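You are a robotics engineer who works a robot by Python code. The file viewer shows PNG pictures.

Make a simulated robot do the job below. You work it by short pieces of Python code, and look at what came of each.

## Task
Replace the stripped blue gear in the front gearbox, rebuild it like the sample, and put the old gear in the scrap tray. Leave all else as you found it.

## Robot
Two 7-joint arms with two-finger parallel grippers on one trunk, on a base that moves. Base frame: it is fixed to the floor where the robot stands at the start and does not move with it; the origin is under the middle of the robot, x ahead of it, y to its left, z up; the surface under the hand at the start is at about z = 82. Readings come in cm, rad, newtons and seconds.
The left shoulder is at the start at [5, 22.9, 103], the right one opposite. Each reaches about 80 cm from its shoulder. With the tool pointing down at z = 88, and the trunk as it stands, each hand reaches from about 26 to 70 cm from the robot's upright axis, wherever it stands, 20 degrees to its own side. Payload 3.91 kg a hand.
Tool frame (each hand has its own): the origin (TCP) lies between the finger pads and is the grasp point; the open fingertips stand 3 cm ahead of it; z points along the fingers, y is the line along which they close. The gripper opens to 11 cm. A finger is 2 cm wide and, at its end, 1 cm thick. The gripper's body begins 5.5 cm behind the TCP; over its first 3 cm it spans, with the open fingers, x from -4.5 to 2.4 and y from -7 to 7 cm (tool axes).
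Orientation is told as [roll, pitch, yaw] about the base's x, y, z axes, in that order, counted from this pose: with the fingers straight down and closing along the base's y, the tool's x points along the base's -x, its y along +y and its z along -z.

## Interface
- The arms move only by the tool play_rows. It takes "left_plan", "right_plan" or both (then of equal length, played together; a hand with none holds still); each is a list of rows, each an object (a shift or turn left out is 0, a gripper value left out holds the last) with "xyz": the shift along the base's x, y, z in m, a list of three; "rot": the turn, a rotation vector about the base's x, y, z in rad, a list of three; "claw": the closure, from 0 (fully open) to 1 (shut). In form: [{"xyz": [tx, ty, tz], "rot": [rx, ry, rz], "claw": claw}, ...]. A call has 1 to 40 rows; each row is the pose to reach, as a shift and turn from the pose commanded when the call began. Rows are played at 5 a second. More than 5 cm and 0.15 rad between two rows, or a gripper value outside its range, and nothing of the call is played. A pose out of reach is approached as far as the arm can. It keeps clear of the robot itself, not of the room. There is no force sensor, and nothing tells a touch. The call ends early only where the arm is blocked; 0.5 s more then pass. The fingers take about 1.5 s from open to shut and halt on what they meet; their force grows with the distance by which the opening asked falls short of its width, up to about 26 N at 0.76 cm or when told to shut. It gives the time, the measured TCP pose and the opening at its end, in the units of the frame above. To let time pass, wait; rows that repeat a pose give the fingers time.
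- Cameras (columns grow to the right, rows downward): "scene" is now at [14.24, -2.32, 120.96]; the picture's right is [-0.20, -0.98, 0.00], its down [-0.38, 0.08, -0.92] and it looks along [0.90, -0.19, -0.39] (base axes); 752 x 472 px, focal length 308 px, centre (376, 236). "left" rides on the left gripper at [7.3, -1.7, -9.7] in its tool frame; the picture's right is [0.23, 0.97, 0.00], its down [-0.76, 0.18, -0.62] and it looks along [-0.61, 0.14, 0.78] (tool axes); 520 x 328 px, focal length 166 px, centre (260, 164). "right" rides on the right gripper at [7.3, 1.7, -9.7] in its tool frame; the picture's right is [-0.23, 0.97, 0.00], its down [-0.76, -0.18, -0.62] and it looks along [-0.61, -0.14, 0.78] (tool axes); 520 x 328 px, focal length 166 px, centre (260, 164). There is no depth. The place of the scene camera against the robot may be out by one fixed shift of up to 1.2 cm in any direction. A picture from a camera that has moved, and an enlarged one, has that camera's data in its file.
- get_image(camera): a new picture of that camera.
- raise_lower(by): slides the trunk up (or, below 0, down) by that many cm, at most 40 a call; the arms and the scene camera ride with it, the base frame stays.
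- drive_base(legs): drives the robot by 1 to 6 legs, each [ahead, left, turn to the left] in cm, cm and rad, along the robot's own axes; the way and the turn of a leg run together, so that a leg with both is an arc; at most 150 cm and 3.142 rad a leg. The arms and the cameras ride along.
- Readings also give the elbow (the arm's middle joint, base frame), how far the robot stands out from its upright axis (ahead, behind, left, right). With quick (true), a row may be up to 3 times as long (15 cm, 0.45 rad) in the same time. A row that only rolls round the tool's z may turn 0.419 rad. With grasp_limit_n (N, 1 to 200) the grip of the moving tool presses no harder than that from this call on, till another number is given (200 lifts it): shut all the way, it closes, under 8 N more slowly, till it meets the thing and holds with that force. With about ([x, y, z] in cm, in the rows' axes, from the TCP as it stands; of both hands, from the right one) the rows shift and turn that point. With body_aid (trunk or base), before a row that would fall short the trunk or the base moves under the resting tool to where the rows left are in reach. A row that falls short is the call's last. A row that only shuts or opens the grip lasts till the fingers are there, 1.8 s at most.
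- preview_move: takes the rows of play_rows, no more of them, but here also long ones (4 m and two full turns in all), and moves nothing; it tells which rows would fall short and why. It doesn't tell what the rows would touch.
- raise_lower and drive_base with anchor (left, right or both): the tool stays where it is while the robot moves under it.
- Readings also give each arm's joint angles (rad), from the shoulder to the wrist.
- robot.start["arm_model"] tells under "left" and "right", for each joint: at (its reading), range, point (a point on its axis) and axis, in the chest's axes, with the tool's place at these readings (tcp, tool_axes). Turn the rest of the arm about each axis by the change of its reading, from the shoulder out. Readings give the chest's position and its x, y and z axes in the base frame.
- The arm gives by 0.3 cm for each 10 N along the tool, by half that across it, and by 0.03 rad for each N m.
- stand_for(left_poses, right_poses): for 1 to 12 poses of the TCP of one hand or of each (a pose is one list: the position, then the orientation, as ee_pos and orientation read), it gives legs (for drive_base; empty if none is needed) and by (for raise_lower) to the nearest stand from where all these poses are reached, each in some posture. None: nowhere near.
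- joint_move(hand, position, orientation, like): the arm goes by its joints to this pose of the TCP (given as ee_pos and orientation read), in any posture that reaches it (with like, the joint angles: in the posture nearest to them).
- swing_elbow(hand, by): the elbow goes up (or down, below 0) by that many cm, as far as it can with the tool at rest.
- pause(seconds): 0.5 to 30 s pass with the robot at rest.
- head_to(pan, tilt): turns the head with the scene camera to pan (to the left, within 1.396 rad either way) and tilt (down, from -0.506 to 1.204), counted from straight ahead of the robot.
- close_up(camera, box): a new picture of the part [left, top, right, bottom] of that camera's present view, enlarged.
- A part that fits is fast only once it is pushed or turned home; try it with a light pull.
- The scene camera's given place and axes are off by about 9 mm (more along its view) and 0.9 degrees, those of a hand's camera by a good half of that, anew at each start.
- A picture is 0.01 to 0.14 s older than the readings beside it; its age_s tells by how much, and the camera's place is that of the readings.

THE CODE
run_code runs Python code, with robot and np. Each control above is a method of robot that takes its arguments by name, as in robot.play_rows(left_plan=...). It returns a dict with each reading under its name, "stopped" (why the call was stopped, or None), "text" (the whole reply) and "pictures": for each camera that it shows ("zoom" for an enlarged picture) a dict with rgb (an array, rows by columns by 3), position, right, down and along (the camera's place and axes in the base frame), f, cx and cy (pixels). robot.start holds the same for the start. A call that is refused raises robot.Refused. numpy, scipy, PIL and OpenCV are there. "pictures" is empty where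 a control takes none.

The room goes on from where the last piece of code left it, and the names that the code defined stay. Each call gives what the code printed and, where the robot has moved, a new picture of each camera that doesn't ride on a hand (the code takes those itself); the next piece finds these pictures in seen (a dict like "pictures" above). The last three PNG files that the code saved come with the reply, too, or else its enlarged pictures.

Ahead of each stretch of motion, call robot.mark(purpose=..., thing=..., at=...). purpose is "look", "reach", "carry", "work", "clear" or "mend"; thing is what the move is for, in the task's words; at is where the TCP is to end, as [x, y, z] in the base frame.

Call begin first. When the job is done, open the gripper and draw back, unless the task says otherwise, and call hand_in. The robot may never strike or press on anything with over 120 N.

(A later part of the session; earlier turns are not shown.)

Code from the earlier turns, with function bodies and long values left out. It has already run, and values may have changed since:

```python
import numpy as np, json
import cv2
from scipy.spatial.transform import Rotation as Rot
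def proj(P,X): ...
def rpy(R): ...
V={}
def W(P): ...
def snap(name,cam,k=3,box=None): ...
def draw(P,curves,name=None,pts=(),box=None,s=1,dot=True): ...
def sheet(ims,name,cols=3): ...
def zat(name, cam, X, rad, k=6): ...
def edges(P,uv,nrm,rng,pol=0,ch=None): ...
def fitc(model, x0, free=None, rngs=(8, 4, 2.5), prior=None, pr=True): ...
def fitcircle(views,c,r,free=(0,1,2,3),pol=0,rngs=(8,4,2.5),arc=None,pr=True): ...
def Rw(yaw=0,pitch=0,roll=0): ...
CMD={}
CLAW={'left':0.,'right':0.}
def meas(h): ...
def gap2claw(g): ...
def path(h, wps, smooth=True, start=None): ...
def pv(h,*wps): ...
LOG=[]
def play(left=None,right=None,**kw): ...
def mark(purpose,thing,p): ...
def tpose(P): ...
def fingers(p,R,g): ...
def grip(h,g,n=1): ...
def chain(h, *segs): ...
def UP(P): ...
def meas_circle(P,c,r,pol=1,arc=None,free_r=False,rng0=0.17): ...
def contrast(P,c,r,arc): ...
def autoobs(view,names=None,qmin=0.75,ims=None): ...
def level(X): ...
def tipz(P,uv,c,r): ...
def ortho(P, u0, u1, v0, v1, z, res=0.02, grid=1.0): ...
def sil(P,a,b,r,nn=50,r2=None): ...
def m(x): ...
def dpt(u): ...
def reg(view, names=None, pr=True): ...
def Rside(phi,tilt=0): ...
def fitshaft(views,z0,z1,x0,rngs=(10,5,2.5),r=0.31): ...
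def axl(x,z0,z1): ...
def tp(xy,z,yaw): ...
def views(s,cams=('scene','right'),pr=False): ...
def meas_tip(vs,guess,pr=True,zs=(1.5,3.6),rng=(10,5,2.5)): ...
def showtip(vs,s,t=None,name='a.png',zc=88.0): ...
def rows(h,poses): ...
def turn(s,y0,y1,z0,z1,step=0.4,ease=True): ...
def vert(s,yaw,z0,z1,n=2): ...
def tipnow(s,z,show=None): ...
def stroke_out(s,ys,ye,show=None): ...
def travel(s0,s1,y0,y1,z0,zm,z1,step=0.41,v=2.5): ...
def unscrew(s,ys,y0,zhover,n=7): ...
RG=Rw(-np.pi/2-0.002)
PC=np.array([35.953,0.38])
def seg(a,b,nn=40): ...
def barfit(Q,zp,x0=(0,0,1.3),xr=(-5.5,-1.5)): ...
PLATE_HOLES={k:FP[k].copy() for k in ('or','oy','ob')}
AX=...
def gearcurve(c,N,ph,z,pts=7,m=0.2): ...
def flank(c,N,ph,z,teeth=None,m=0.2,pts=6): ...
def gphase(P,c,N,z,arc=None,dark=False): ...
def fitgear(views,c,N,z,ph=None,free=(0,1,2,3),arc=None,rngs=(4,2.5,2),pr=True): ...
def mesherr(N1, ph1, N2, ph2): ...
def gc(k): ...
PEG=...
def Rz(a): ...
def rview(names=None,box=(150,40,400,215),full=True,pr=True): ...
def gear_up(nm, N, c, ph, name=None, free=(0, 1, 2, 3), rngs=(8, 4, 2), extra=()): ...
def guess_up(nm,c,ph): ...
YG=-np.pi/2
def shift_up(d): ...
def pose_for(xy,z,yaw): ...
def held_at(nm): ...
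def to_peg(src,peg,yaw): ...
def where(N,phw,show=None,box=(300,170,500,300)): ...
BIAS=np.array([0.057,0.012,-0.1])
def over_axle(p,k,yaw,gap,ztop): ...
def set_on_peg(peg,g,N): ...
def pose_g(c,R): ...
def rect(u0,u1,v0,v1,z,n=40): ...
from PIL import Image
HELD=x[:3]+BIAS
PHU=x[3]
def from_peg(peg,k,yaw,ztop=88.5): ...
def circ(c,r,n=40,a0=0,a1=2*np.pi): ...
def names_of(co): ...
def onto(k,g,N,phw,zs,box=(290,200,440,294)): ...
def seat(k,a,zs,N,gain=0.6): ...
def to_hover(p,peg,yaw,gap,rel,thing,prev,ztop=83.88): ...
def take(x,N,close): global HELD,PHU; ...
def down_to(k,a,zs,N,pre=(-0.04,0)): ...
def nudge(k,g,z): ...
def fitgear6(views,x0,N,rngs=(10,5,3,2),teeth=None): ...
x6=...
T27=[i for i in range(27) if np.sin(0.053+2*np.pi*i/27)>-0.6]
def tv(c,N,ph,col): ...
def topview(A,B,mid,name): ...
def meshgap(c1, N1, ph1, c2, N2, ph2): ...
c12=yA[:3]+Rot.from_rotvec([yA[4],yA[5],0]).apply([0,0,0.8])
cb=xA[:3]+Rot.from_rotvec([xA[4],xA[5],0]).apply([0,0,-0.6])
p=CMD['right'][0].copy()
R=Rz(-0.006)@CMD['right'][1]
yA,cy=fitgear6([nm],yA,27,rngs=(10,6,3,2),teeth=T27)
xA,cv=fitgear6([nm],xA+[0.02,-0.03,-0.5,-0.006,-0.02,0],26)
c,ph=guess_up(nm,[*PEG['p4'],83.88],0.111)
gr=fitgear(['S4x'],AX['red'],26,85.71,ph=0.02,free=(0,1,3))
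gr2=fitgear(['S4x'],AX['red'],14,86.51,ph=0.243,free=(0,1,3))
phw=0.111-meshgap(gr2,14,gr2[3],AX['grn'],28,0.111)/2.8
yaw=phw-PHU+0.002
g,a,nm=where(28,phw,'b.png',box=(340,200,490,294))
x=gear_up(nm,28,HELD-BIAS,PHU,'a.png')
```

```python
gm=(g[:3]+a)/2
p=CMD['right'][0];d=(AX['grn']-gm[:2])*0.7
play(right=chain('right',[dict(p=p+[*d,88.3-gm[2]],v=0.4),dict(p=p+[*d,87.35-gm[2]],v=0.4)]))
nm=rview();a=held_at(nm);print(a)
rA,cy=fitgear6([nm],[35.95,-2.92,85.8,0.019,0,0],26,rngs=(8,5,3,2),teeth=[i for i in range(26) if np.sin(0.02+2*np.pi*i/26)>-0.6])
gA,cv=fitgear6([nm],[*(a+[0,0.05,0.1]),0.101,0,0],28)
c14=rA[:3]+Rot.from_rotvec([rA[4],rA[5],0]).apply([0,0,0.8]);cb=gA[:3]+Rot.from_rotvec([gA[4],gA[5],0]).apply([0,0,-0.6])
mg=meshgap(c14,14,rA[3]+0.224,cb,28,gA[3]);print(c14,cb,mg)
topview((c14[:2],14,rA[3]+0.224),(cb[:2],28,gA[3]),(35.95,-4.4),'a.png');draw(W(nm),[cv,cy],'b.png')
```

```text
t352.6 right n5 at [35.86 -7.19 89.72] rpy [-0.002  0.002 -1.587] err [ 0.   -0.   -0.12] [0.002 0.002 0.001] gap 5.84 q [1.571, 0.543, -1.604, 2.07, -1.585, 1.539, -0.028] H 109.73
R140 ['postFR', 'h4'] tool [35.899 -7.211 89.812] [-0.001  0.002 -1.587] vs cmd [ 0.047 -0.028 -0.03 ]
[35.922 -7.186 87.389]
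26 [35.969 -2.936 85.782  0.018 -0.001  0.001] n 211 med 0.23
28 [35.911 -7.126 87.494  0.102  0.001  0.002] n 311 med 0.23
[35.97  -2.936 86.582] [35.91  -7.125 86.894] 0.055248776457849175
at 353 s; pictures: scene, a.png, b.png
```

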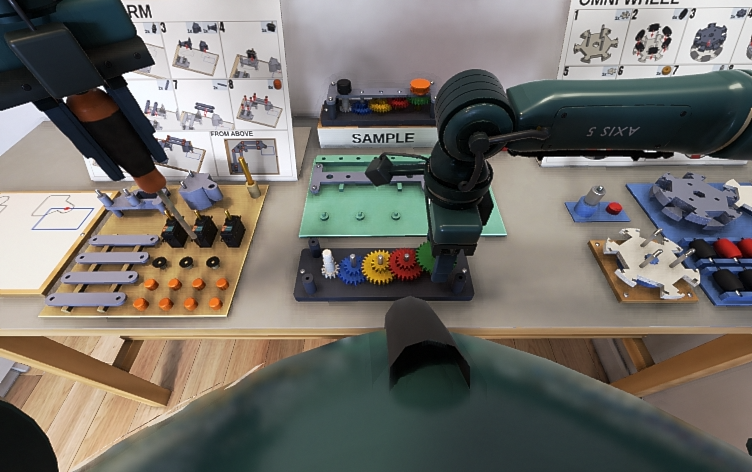

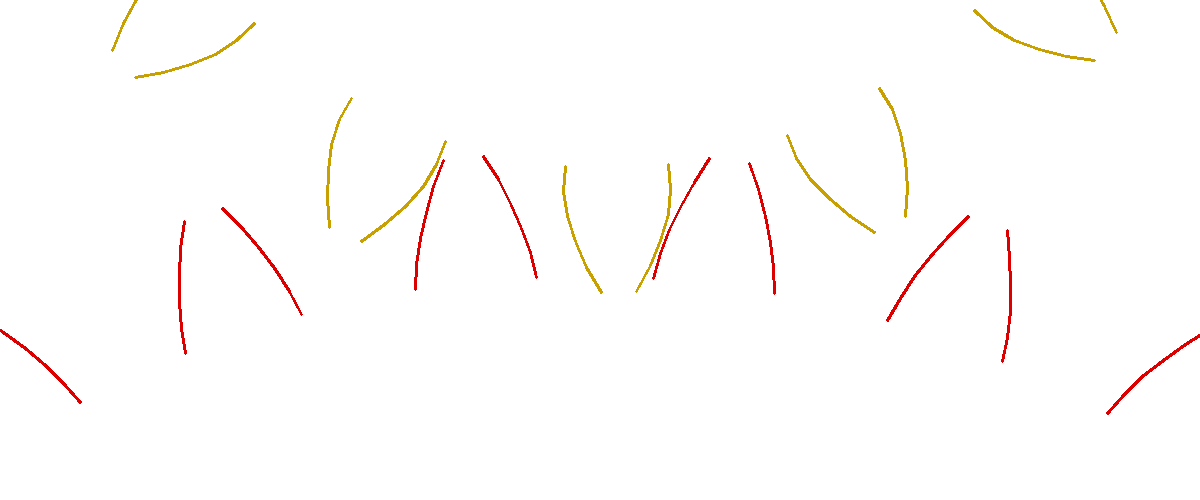

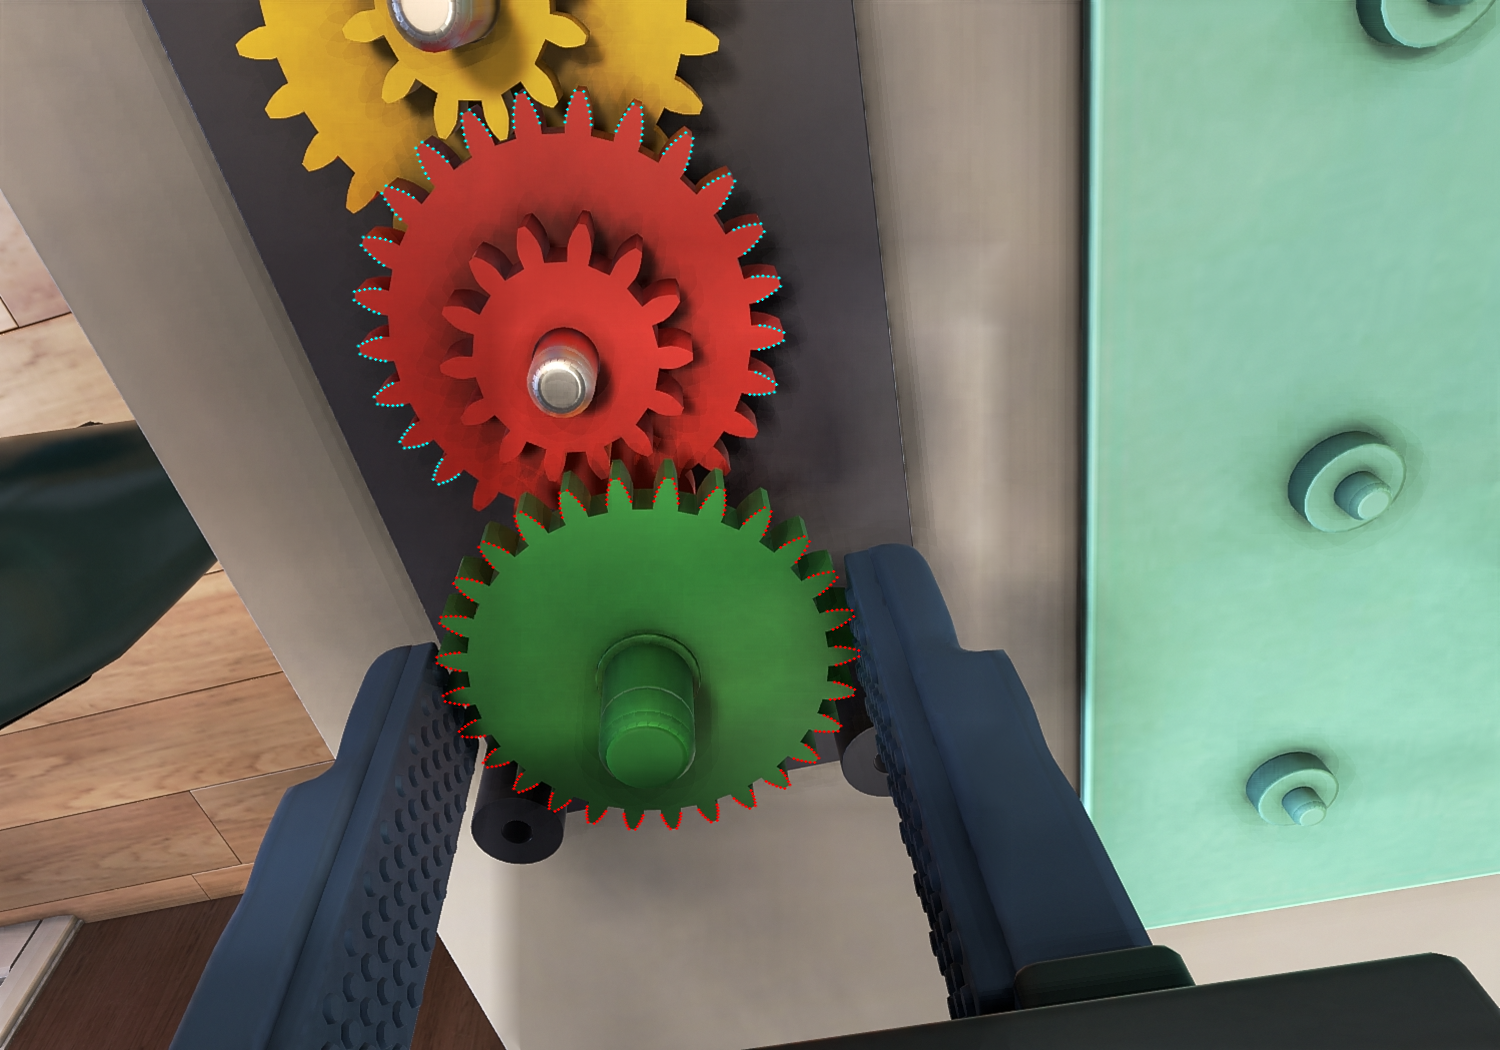

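```python
p=CMD['right'][0]+[0,-0.02,86.49-a[2]]
R=Rz(-0.018)@CMD['right'][1];cl=CLAW['right']
play(right=[(p+[0,0,0.8],R,cl),(p+[0,0,0.55],R,cl),(p+[0,0,0.27],R,cl),(p,R,cl)])
nm=rview();a=held_at(nm);print(a)
rA,cy=fitgear6([nm],rA,26,rngs=(8,5,3,2),teeth=[i for i in range(26) if np.sin(0.02+2*np.pi*i/26)>-0.6])
gA,cv=fitgear6([nm],[*(a+[0,0.05,0.1]),0.084,0,0],28)
draw(W(nm),[cv,cy],'b.png')
```

```text
t353.8 right n4 at [35.83 -7.17 88.97] rpy [ 0.001  0.005 -1.605] err [-0.03  0.04  0.03] [ 0.005 -0.001  0.001] gap 5.84 q [1.557, 0.545, -1.614, 2.072, -1.606, 1.529, -0.009] H 109.73
R141 ['postFR'] tool [35.822 -7.279 88.987] [-0.     0.004 -1.605] vs cmd [-0.031 -0.076  0.043]
[35.847 -7.249 86.564]
26 [35.965 -2.957 85.773  0.009  0.001  0.   ] n 211 med 0.19
28 [35.838 -7.187 86.673  0.083  0.002  0.002] n 319 med 0.22
at 354 s; pictures: scene, b.png
```

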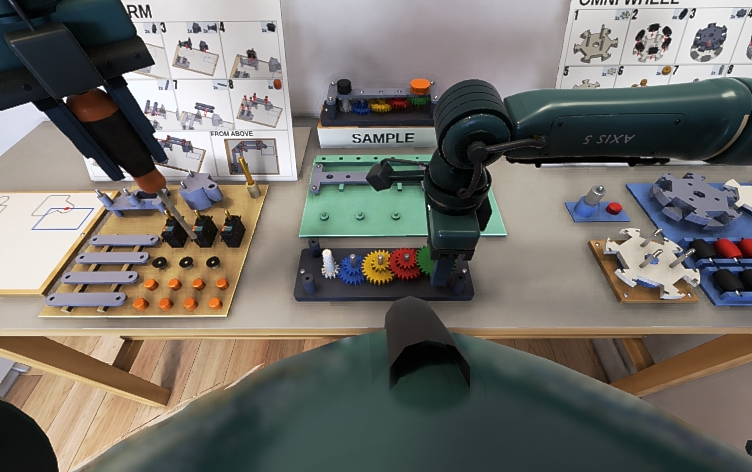

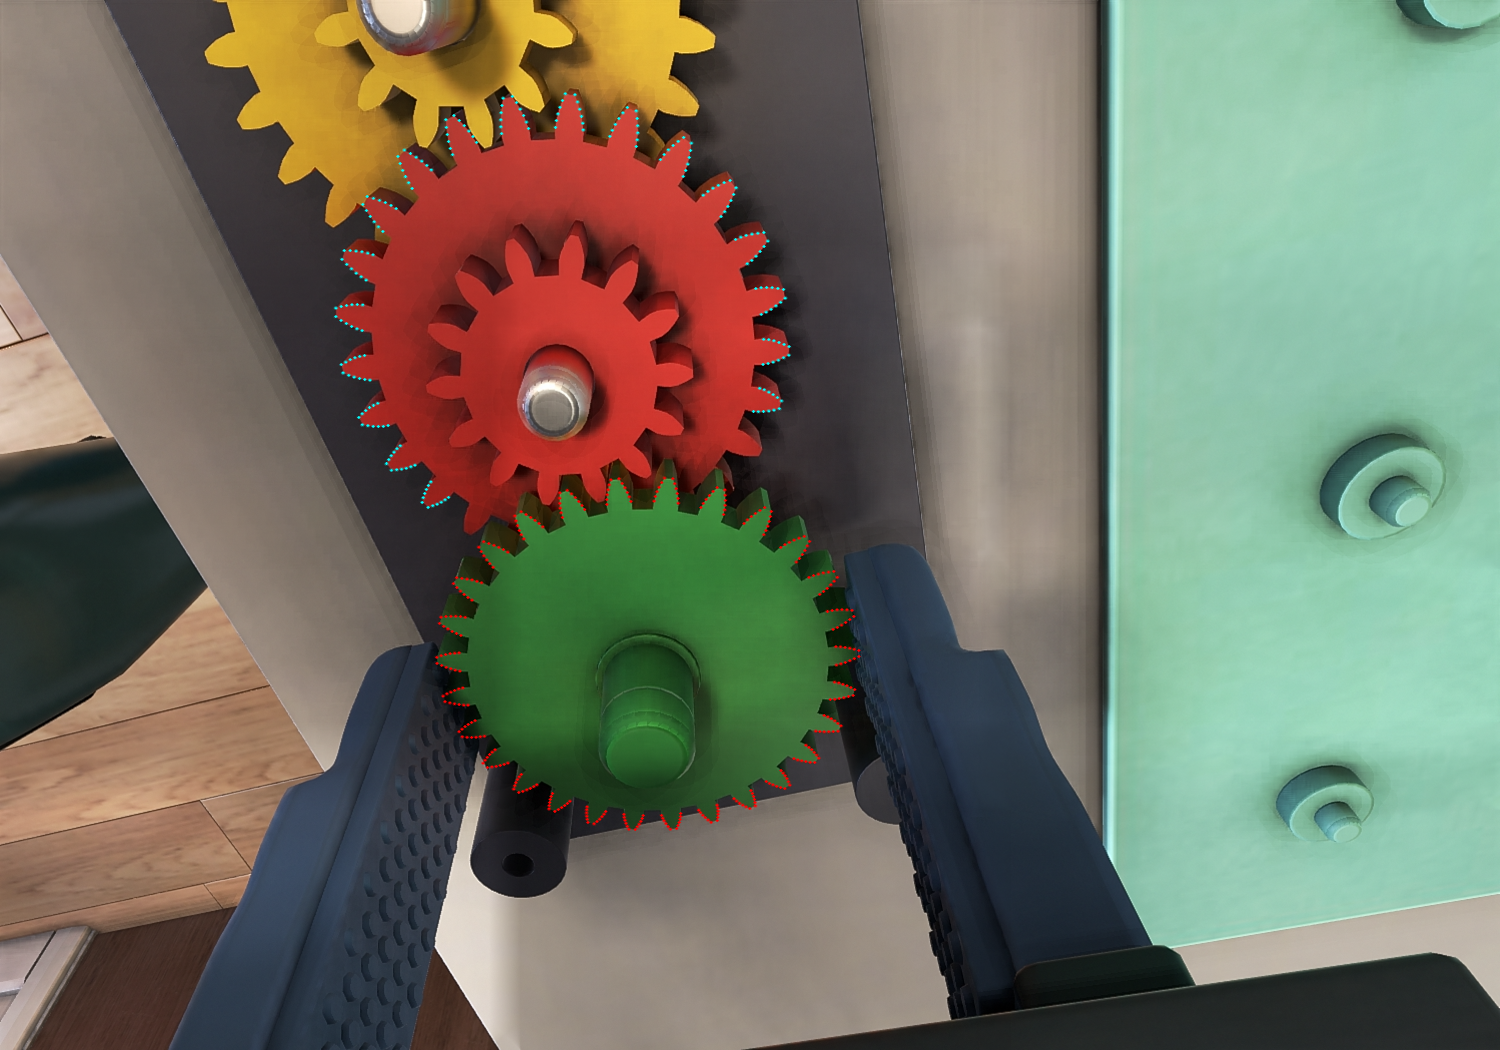

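```python
print(rpy(RG),PC,PLATE_HOLES)
for l in LOG:
    if l[0]=='right' and 235<l[1]<262: print(l[1],l[2][0].round(3),rpy(l[2][1]).round(3),l[3].round(2))
zat('Pl','scene',[57.28,2.45,83.95],15);Image.fromarray(V['Pl']['rgb']).save('a.png');print(V['Pl']['rgb'].shape)
```

```text
[ 0.     0.    -1.573] [35.953  0.38 ] {'or': array([35.947, -3.021, 87.283]), 'oy': array([35.955,  0.781, 87.283]), 'ob': array([35.962,  4.785, 87.281])}
255.8 [35.953  0.38  91.5  ] [ 0.     0.    -1.573] [36.03  0.36 91.36]
257.1 [35.915  0.38  89.58 ] [ 0.     0.    -1.573] [35.99  0.29 89.48]
257.6 [35.915  0.38  89.58 ] [ 0.     0.    -1.573] [35.99  0.3  89.47]
259.2 [35.915  0.38  90.5  ] [ 0.     0.    -1.573] [35.92  0.47 90.49]
(810, 924, 3)
at 354 s; pictures: a.png
```

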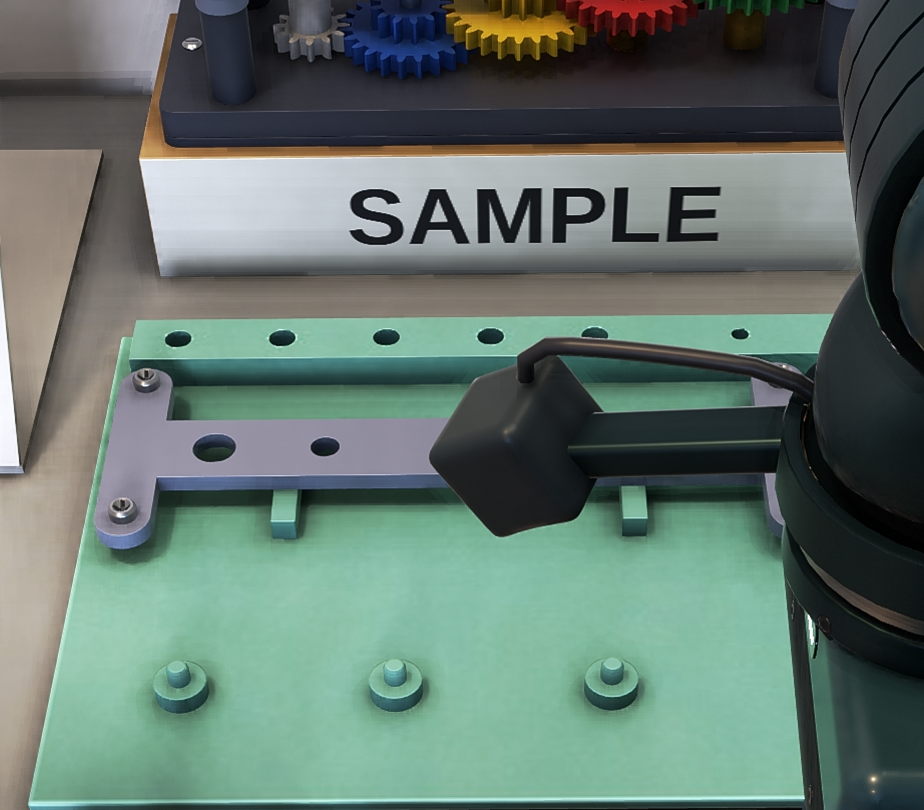

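```python
def rect(P,o,ex,ey,Wd,H,res):
    j,i=np.mgrid[0:H,0:Wd];X=np.array(o,float)+i[...,None]*res*np.array(ex,float)+j[...,None]*res*np.array(ey,float)
    uv=proj(P,X.reshape(-1,3)).reshape(H,Wd,2).astype(np.float32);return cv2.remap(P['rgb'],uv[...,0],uv[...,1],cv2.INTER_CUBIC)
p=CMD['right'][0].copy()
mark('clear','green gear',[*p[:2],92.5])
play(right=chain('right',7.0))
mark('reach','cover plate',[57.28,2.45,86.25])
d=np.array([57.28,2.45,0])-[*p[:2],0]
play(right=chain('right',[dict(p=p+[0,0,2.6],v=1.6),dict(p=[*(p+d*0.08)[:2],93.0],v=2.2),dict(p=[*(p+d*0.55)[:2],92.6],R=RG,gap=4.4,v=3.3),dict(p=[*(p+d*0.96)[:2],90.0],gap=3.8,v=2.6),dict(p=[57.28,2.45,88.0],v=1.3)]))
nm=rview()
snap('S5x','scene',6,[295,215,475,305]);autoobs('S5x');reg('S5x')
cs=[]
for k,N,z,ph in [('pin',12,84.11,0.018),('blue',24,84.11,0.128),('yel',27,84.91,0.045),('red',26,85.71,0.009),('grn',28,86.51,0.083)]:
    gg=fitgear(['S5x'],AX[k],N,z,ph=ph,free=(0,1,3),pr=False);print(k,(gg[:2]-AX[k]).round(3),gg[3].round(3));cs.append(gearcurve(gg[:2],N,gg[3],z))
Image.fromarray(V['S5x']['rgb']).resize((1620,810),Image.LANCZOS).save('b.png')
HV={'pin':8.01,'blue':4.405,'yel':0.403,'red':-3.40,'grn':-7.597};HR={'pin':0.75,'blue':0.475,'yel':0.475,'red':0.475,'grn':0.75}
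cs=[]
for k in HV:
    x,q,cv=meas_circle(W(nm),np.array([57.28,2.45+HV[k],83.95]),HR[k],1,None,True,0.25);print(k,x,q);cs.append(cv)
draw(W(nm),cs,'a.png')
```

```text
t354.5 right n1 at [35.82 -7.17 88.97] rpy [-0.001  0.005 -1.605] err [-0.04  0.03  0.03] [0.005 0.001 0.001] gap 7.06 q [1.557, 0.545, -1.614, 2.072, -1.606, 1.529, -0.009] H 109.73
t357.9 right n14 at [57.35  2.5  87.91] rpy [-0.005  0.    -1.576] err [ 0.07  0.05 -0.09] [ 0.     0.005 -0.003] gap 3.81 q [1.524, -0.082, -1.604, 0.749, -1.578, 1.518, -0.735] H 110.23
R142 ['h1', 'H3', 'H4', 'H5', 'H2', 'q1'] tool [57.341  2.473 87.97 ] [-0.005  0.001 -1.576] vs cmd [ 0.061  0.023 -0.03 ]
reg S5x 5 [ 0.009 -0.011 -0.026  0.    -0.    -0.   ] 0.6
pin [-0.006 -0.007] 0.014
blue [0.004 0.037] 0.13
yel [-0.043  0.037] 0.045
red [0.005 0.066] 0.01
grn [-0.05  -0.004] 0.084
pin [57.256 10.5   83.95   0.69 ] 0.45
blue [57.262  6.904 83.95   0.47 ] 1.0
yel [57.266  2.896 83.95   0.47 ] 0.9833333333333333
red [57.269 -0.91  83.95   0.467] 1.0
grn [57.273 -5.111 83.95   0.694] 1.0
at 358 s; pictures: scene, b.png, a.png
```

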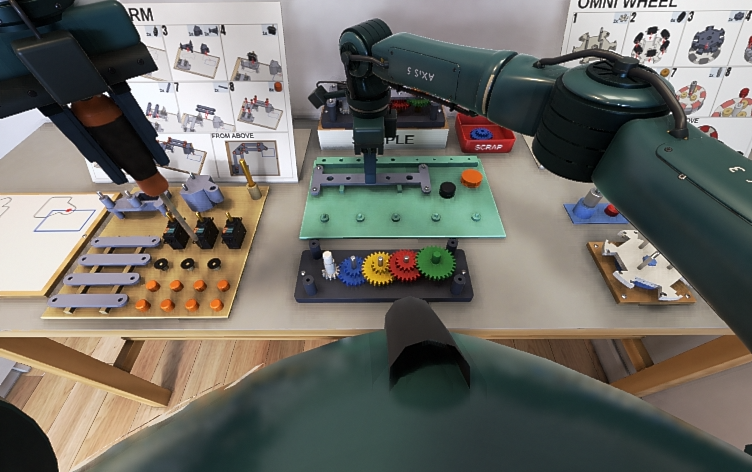

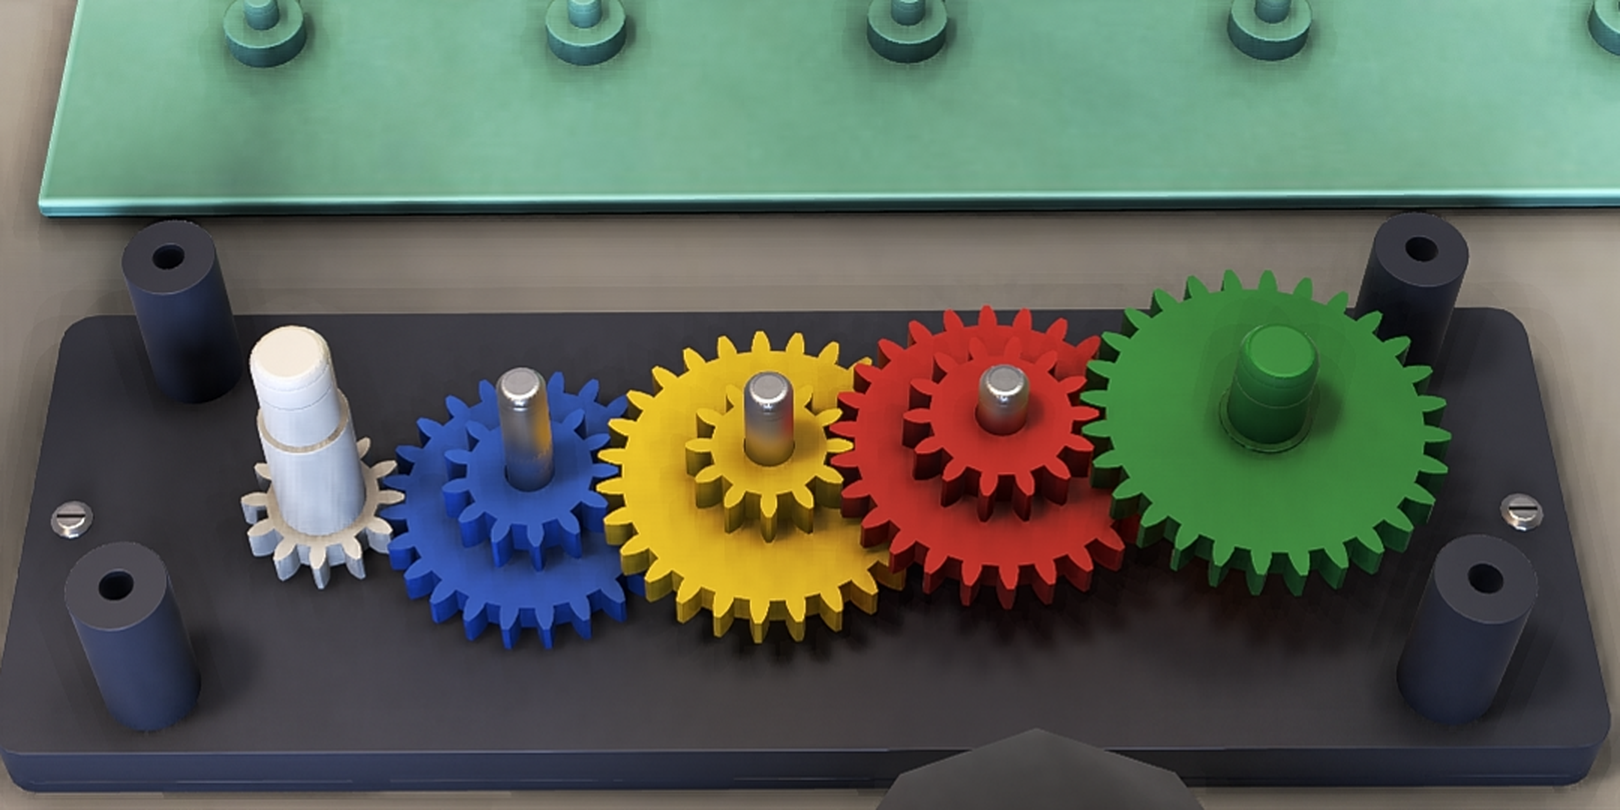

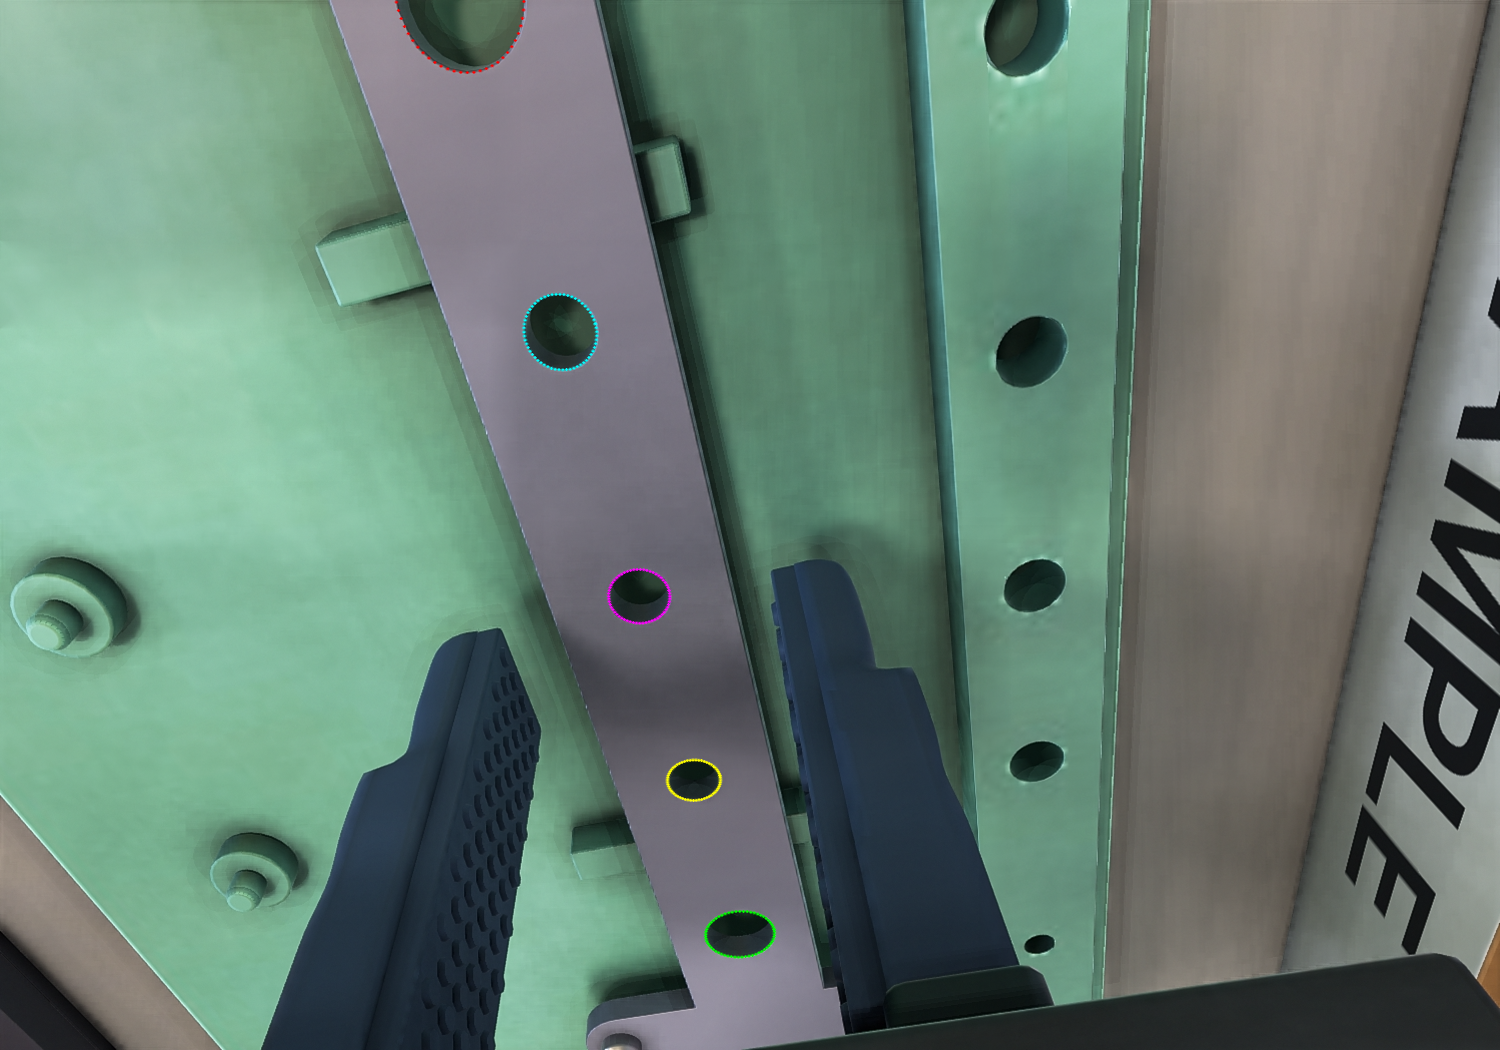

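```python
p=CMD['right'][0]+[-0.06,0.02,86.29-87.97]
play(right=chain('right',[dict(p=p,v=0.8)],1.8))
def platefit(views,x0,keys=('pin','blue','yel','red','grn'),free=range(6),rngs=(8,4,2),pr=True):
    Ps=[W(k) if isinstance(k,str) else k for k in views]
    def loc(x,A): return A@Rot.from_rotvec(x[3:6]).as_matrix().T+x[:3]
    def model(x): return [(P,loc(x,circ([0,HV[k],0],HR[k],60)),0) for P in Ps for k in keys]
    x=fitc(model,x0,free,rngs,pr=pr);return x,[loc(x,circ([0,HV[k],0],HR[k],60)) for k in keys]
HR.update(pin=0.695,grn=0.695,blue=0.472,yel=0.472,red=0.472)
nm=rview()
xp,cs=platefit([nm,nm+'f'],[57.265,2.493,83.95,0,0,0.001])
p_,R_=tpose(nm);PH=(R_.T@(xp[:3]-p_),R_.T@Rot.from_rotvec(xp[3:]).as_matrix());print(PH[0],rpy(R_))
draw(W(nm+'f'),cs,'a.png')
```

```text
t359.7 right n6 at [57.37  2.6  86.27] rpy [-0.007  0.    -1.576] err [ 0.15  0.13 -0.05] [ 0.     0.007 -0.003] gap 2.68 q [1.496, -0.091, -1.616, 0.733, -1.588, 1.494, -0.74] H 110.23
R143 ['H3', 'H4', 'H5', 'H2', 'q1'] tool [57.322  2.568 86.36 ] [-0.005  0.    -1.576] vs cmd [0.102 0.098 0.04 ]
[57.303  2.503 83.96  -0.    -0.005 -0.   ] n 539 med 0.25
[-0.065 -0.006  2.4  ] [-0.005  0.    -1.576]
at 360 s; pictures: scene, a.png
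```

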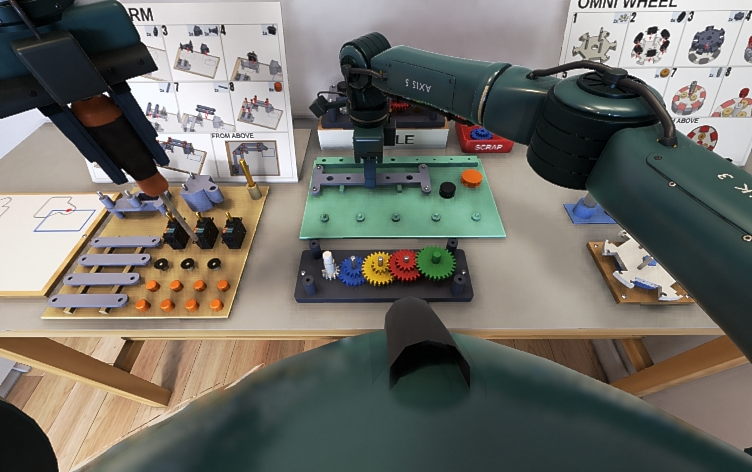

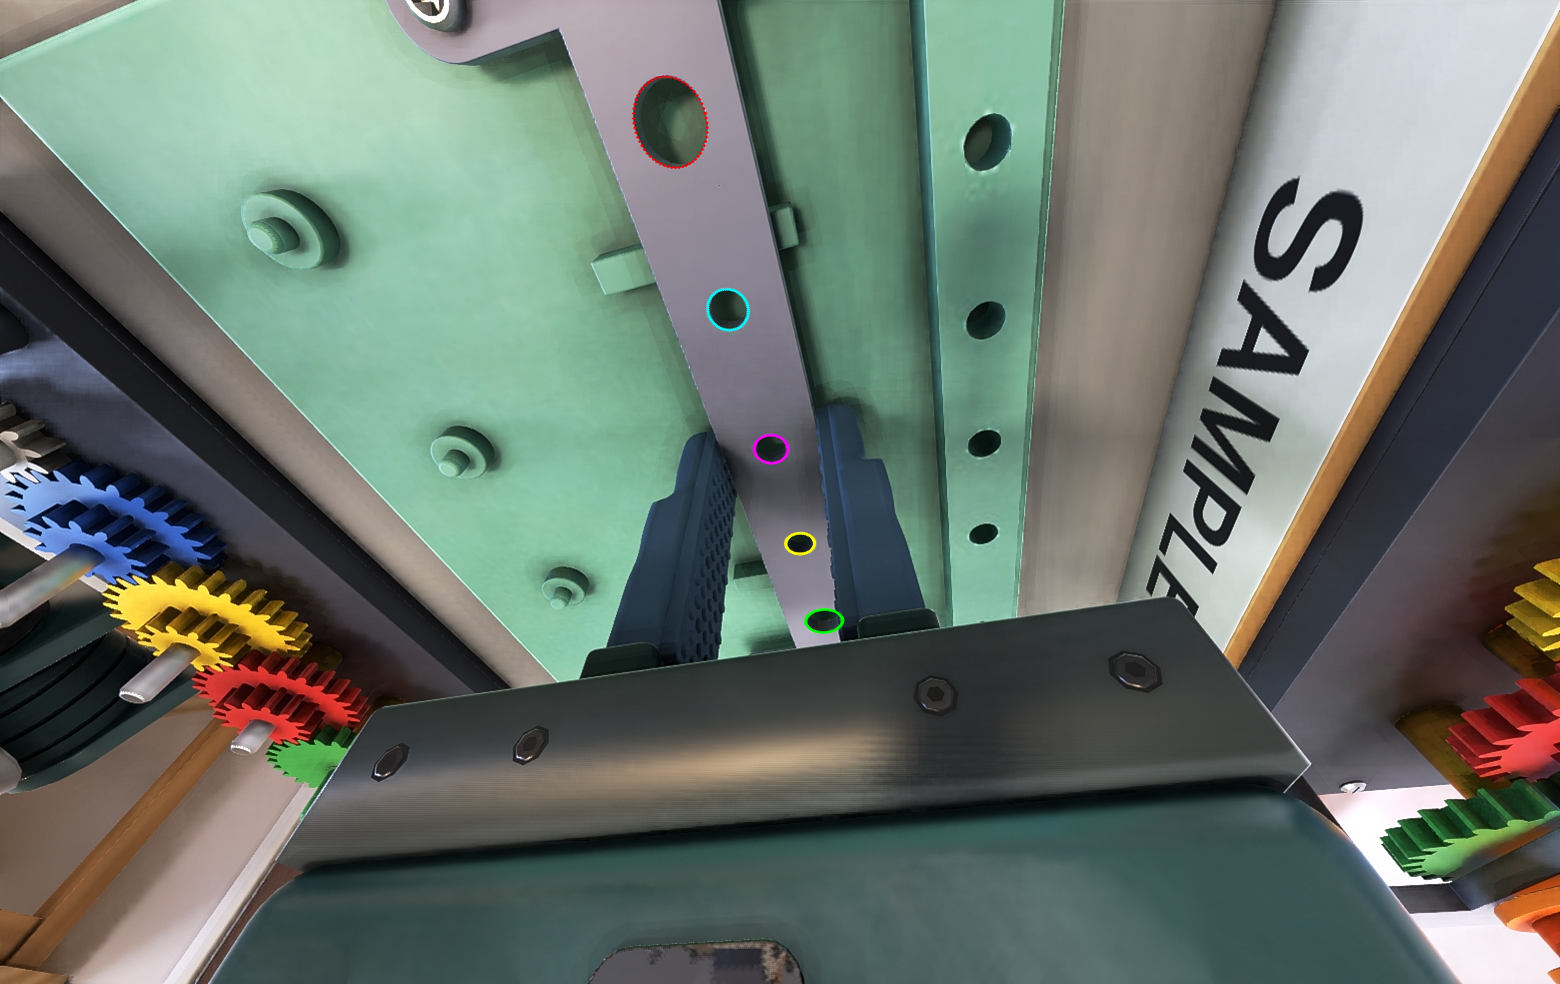

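```python
PH=(PH[0],R_.T@Rz(0.0))
def plate_pose(c,yaw=-0.002):
    R=Rz(yaw)@PH[1].T;return dict(p=np.array(c,float)-R@PH[0],R=R)
print(rpy(plate_pose([0,0,0])['R']))
mark('carry','cover plate onto the gearbox',plate_pose([*PC,87.283])['p'])
p=CMD['right'][0].copy();s=np.array([57.3,2.5]);d=PC-s
def pp(c): return dict(p=np.array(c,float)-RG@PH[0],R=RG)
play(right=chain('right',[dict(p=p+[0,0,1.2],v=0.6),dict(p=p+[0,0,2.6],v=1.3),dict(**pp([*(s+d*0.2),89.9]),v=1.9),dict(**pp([*(s+d*0.55),90.8]),v=2.4),dict(**pp([*(s+d*0.93),90.6]),v=2.0),dict(**pp([*PC,90.1]),v=1.0),dict(**pp([*PC,89.25]),v=0.6)]))
def plate_now(z,show=True):
    nm=rview();p_,R_=tpose(nm);x0=np.r_[p_+R_@PH[0],Rot.from_matrix(R_@PH[1]).as_rotvec()]
    xh,cs=platefit([nm,nm+'f'],x0,free=(0,1,2,3,5),rngs=(5,3,2))
    sn='S'+nm[1:];snap(sn,'scene',6,[295,205,475,305]);autoobs(sn);reg(sn,pr=False)
    print('pred',x0,'\nfit ',xh,'off',xh[:2]-PC)
    if show:
        draw(W(nm+'f'),cs+[circ([*AX[k],87.5],0.3) for k in ('blue','yel','red')],'a.png')
        draw(W(sn),cs,'b.png')
    return xh,nm,sn
xh,nm,sn=plate_now(89.25)
```

```text
[-0.005  0.    -1.578]
t363.7 right n19 at [35.87  0.58 91.63] rpy [-0.007  0.    -1.576] err [-0.09  0.13 -0.02] [ 0.     0.007 -0.003] gap 2.68 q [1.587, 0.281, -1.573, 1.897, -1.55, 1.569, 0.051] H 110.23
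R144 ['postFR', 'h1', 'h2', 'h3', 'h4'] tool [35.928  0.576 91.663] [-0.006  0.001 -1.576] vs cmd [-0.031  0.132  0.014]
[35.912  0.521 89.272  0.001  0.001 -0.001] n 536 med 0.27
pred [35.908  0.513 89.264  0.001  0.001 -0.   ] 
fit  [35.912  0.521 89.272  0.001  0.001 -0.001] off [-0.041  0.141]
at 364 s; pictures: scene, a.png, b.png
```

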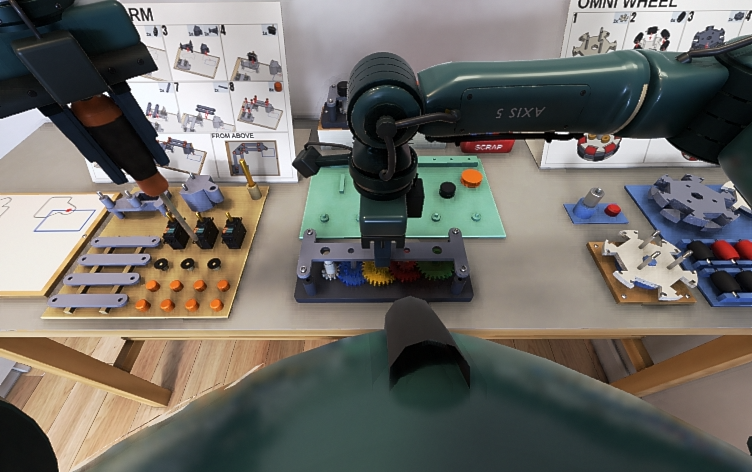

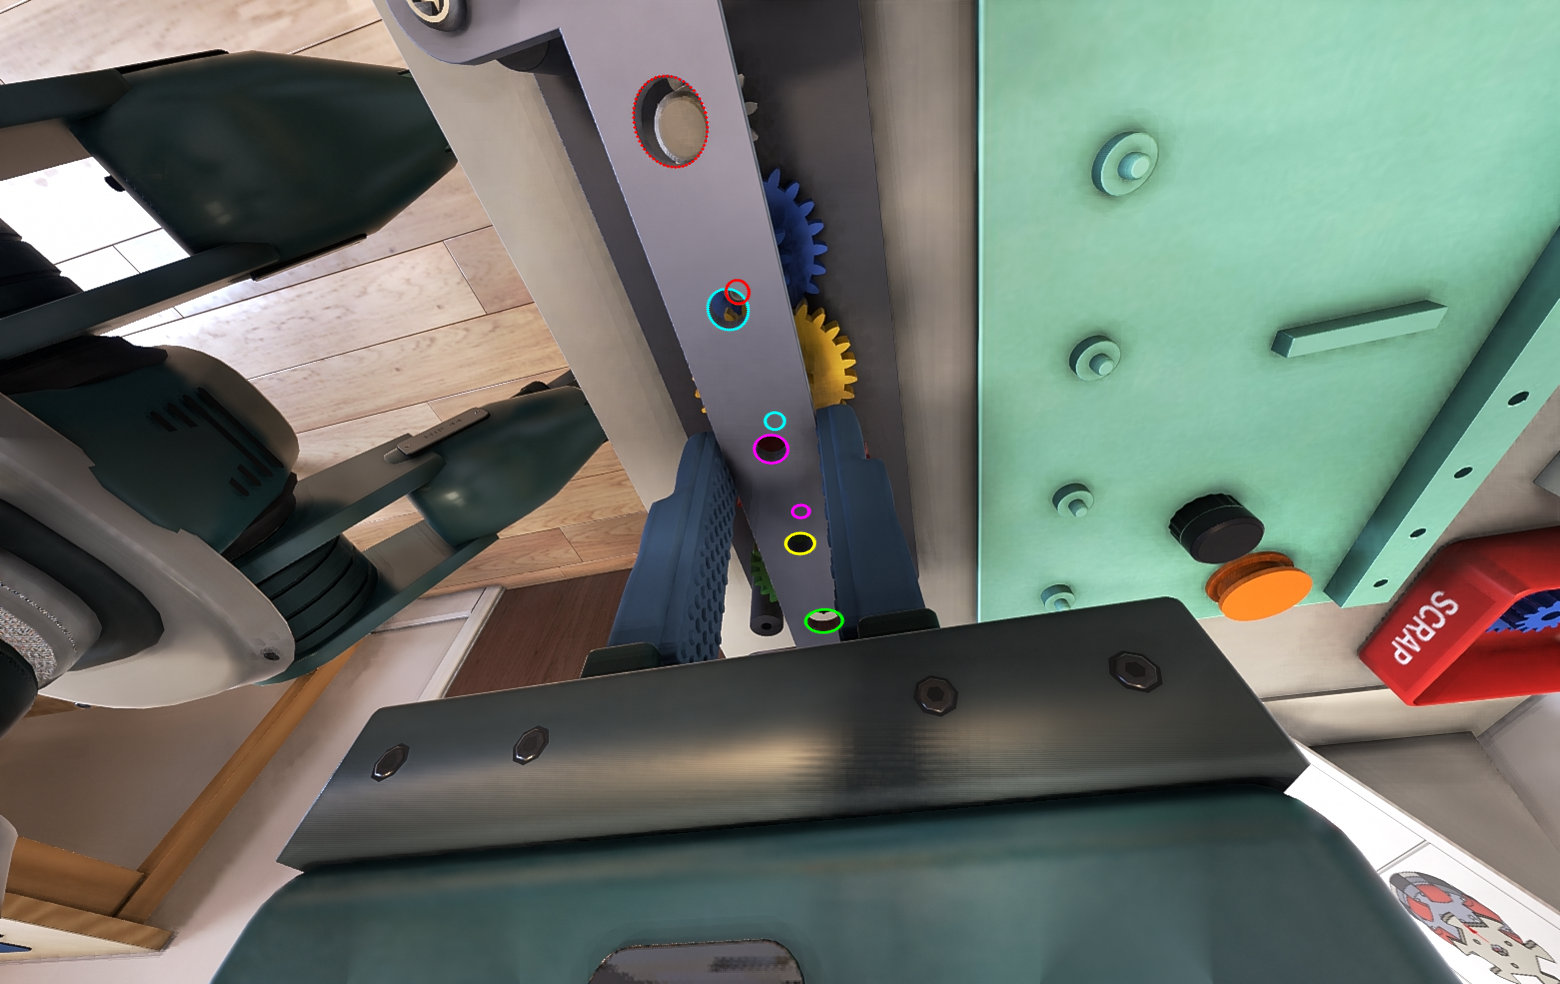

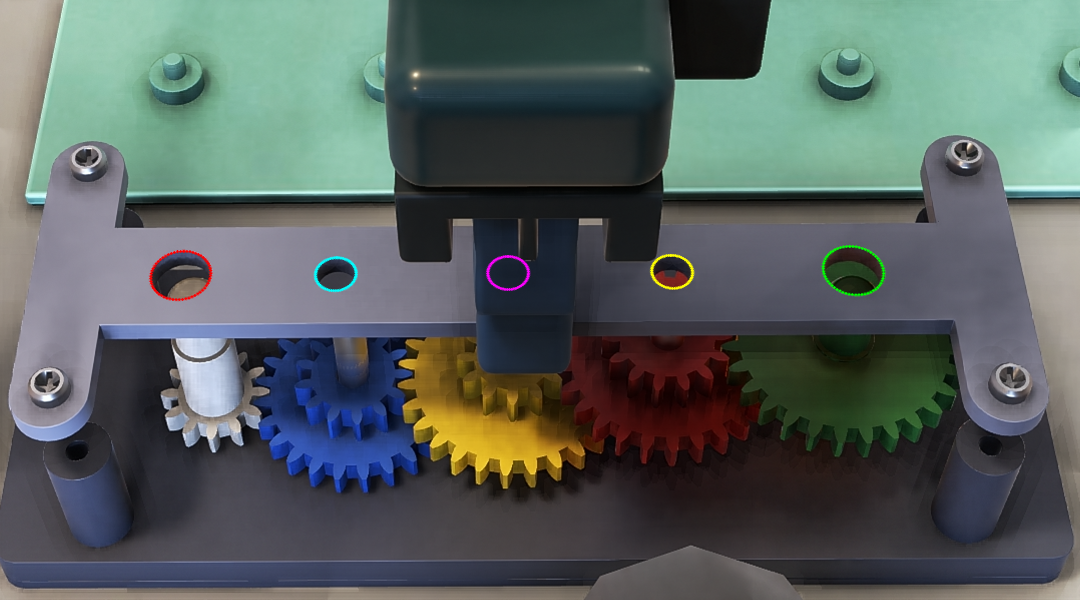

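```python
def pmove(xh,z,gain=0.7,v=0.35):
    p=CMD['right'][0];d=(PC-xh[:2])*gain;n=max(1,int(np.ceil(abs(z-xh[2])/v)))
    play(right=[(p+[*d,(z-xh[2])*(i+1)/n],CMD['right'][1],CLAW['right']) for i in range(n)])
pmove(xh,89.05)
xh,nm,sn=plate_now(0,False)
assert np.linalg.norm(xh[:2]-PC)<0.1
pmove(xh,88.25,0.5)
xh,nm,sn=plate_now(0)
```

```text
t364.3 right n1 at [35.89  0.5  91.47] rpy [-0.005  0.    -1.576] err [-0.1   0.15  0.04] [ 0.     0.005 -0.003] gap 2.68 q [1.585, 0.284, -1.574, 1.901, -1.555, 1.566, 0.049] H 110.23
R145 ['postFR', 'h1', 'h2', 'h3', 'h4'] tool [35.917  0.455 91.497] [-0.005  0.001 -1.576] vs cmd [-0.071  0.109  0.069]
[35.902  0.401 89.107  0.001 -0.    -0.   ] n 537 med 0.27
pred [35.898  0.392 89.097  0.001 -0.     0.   ] 
fit  [35.902  0.401 89.107  0.001 -0.    -0.   ] off [-0.051  0.021]
t365.2 right n3 at [36.15  0.36 90.55] rpy [-0.007  0.    -1.576] err [ 0.13  0.02 -0.02] [ 0.     0.007 -0.003] gap 2.68 q [1.569, 0.288, -1.588, 1.897, -1.574, 1.553, 0.044] H 110.23
R146 ['h2', 'h3', 'h4', 'postFR'] tool [36.099  0.37  90.597] [-0.006 -0.    -1.577] vs cmd [0.085 0.035 0.026]
[36.075  0.3   88.178 -0.004  0.001 -0.002] n 527 med 0.28
pred [36.079  0.305 88.197 -0.     0.001 -0.001] 
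fit  [36.075  0.3   88.178 -0.004  0.001 -0.002] off [ 0.122 -0.08 ]
at 365 s; pictures: scene, a.png, b.png
```

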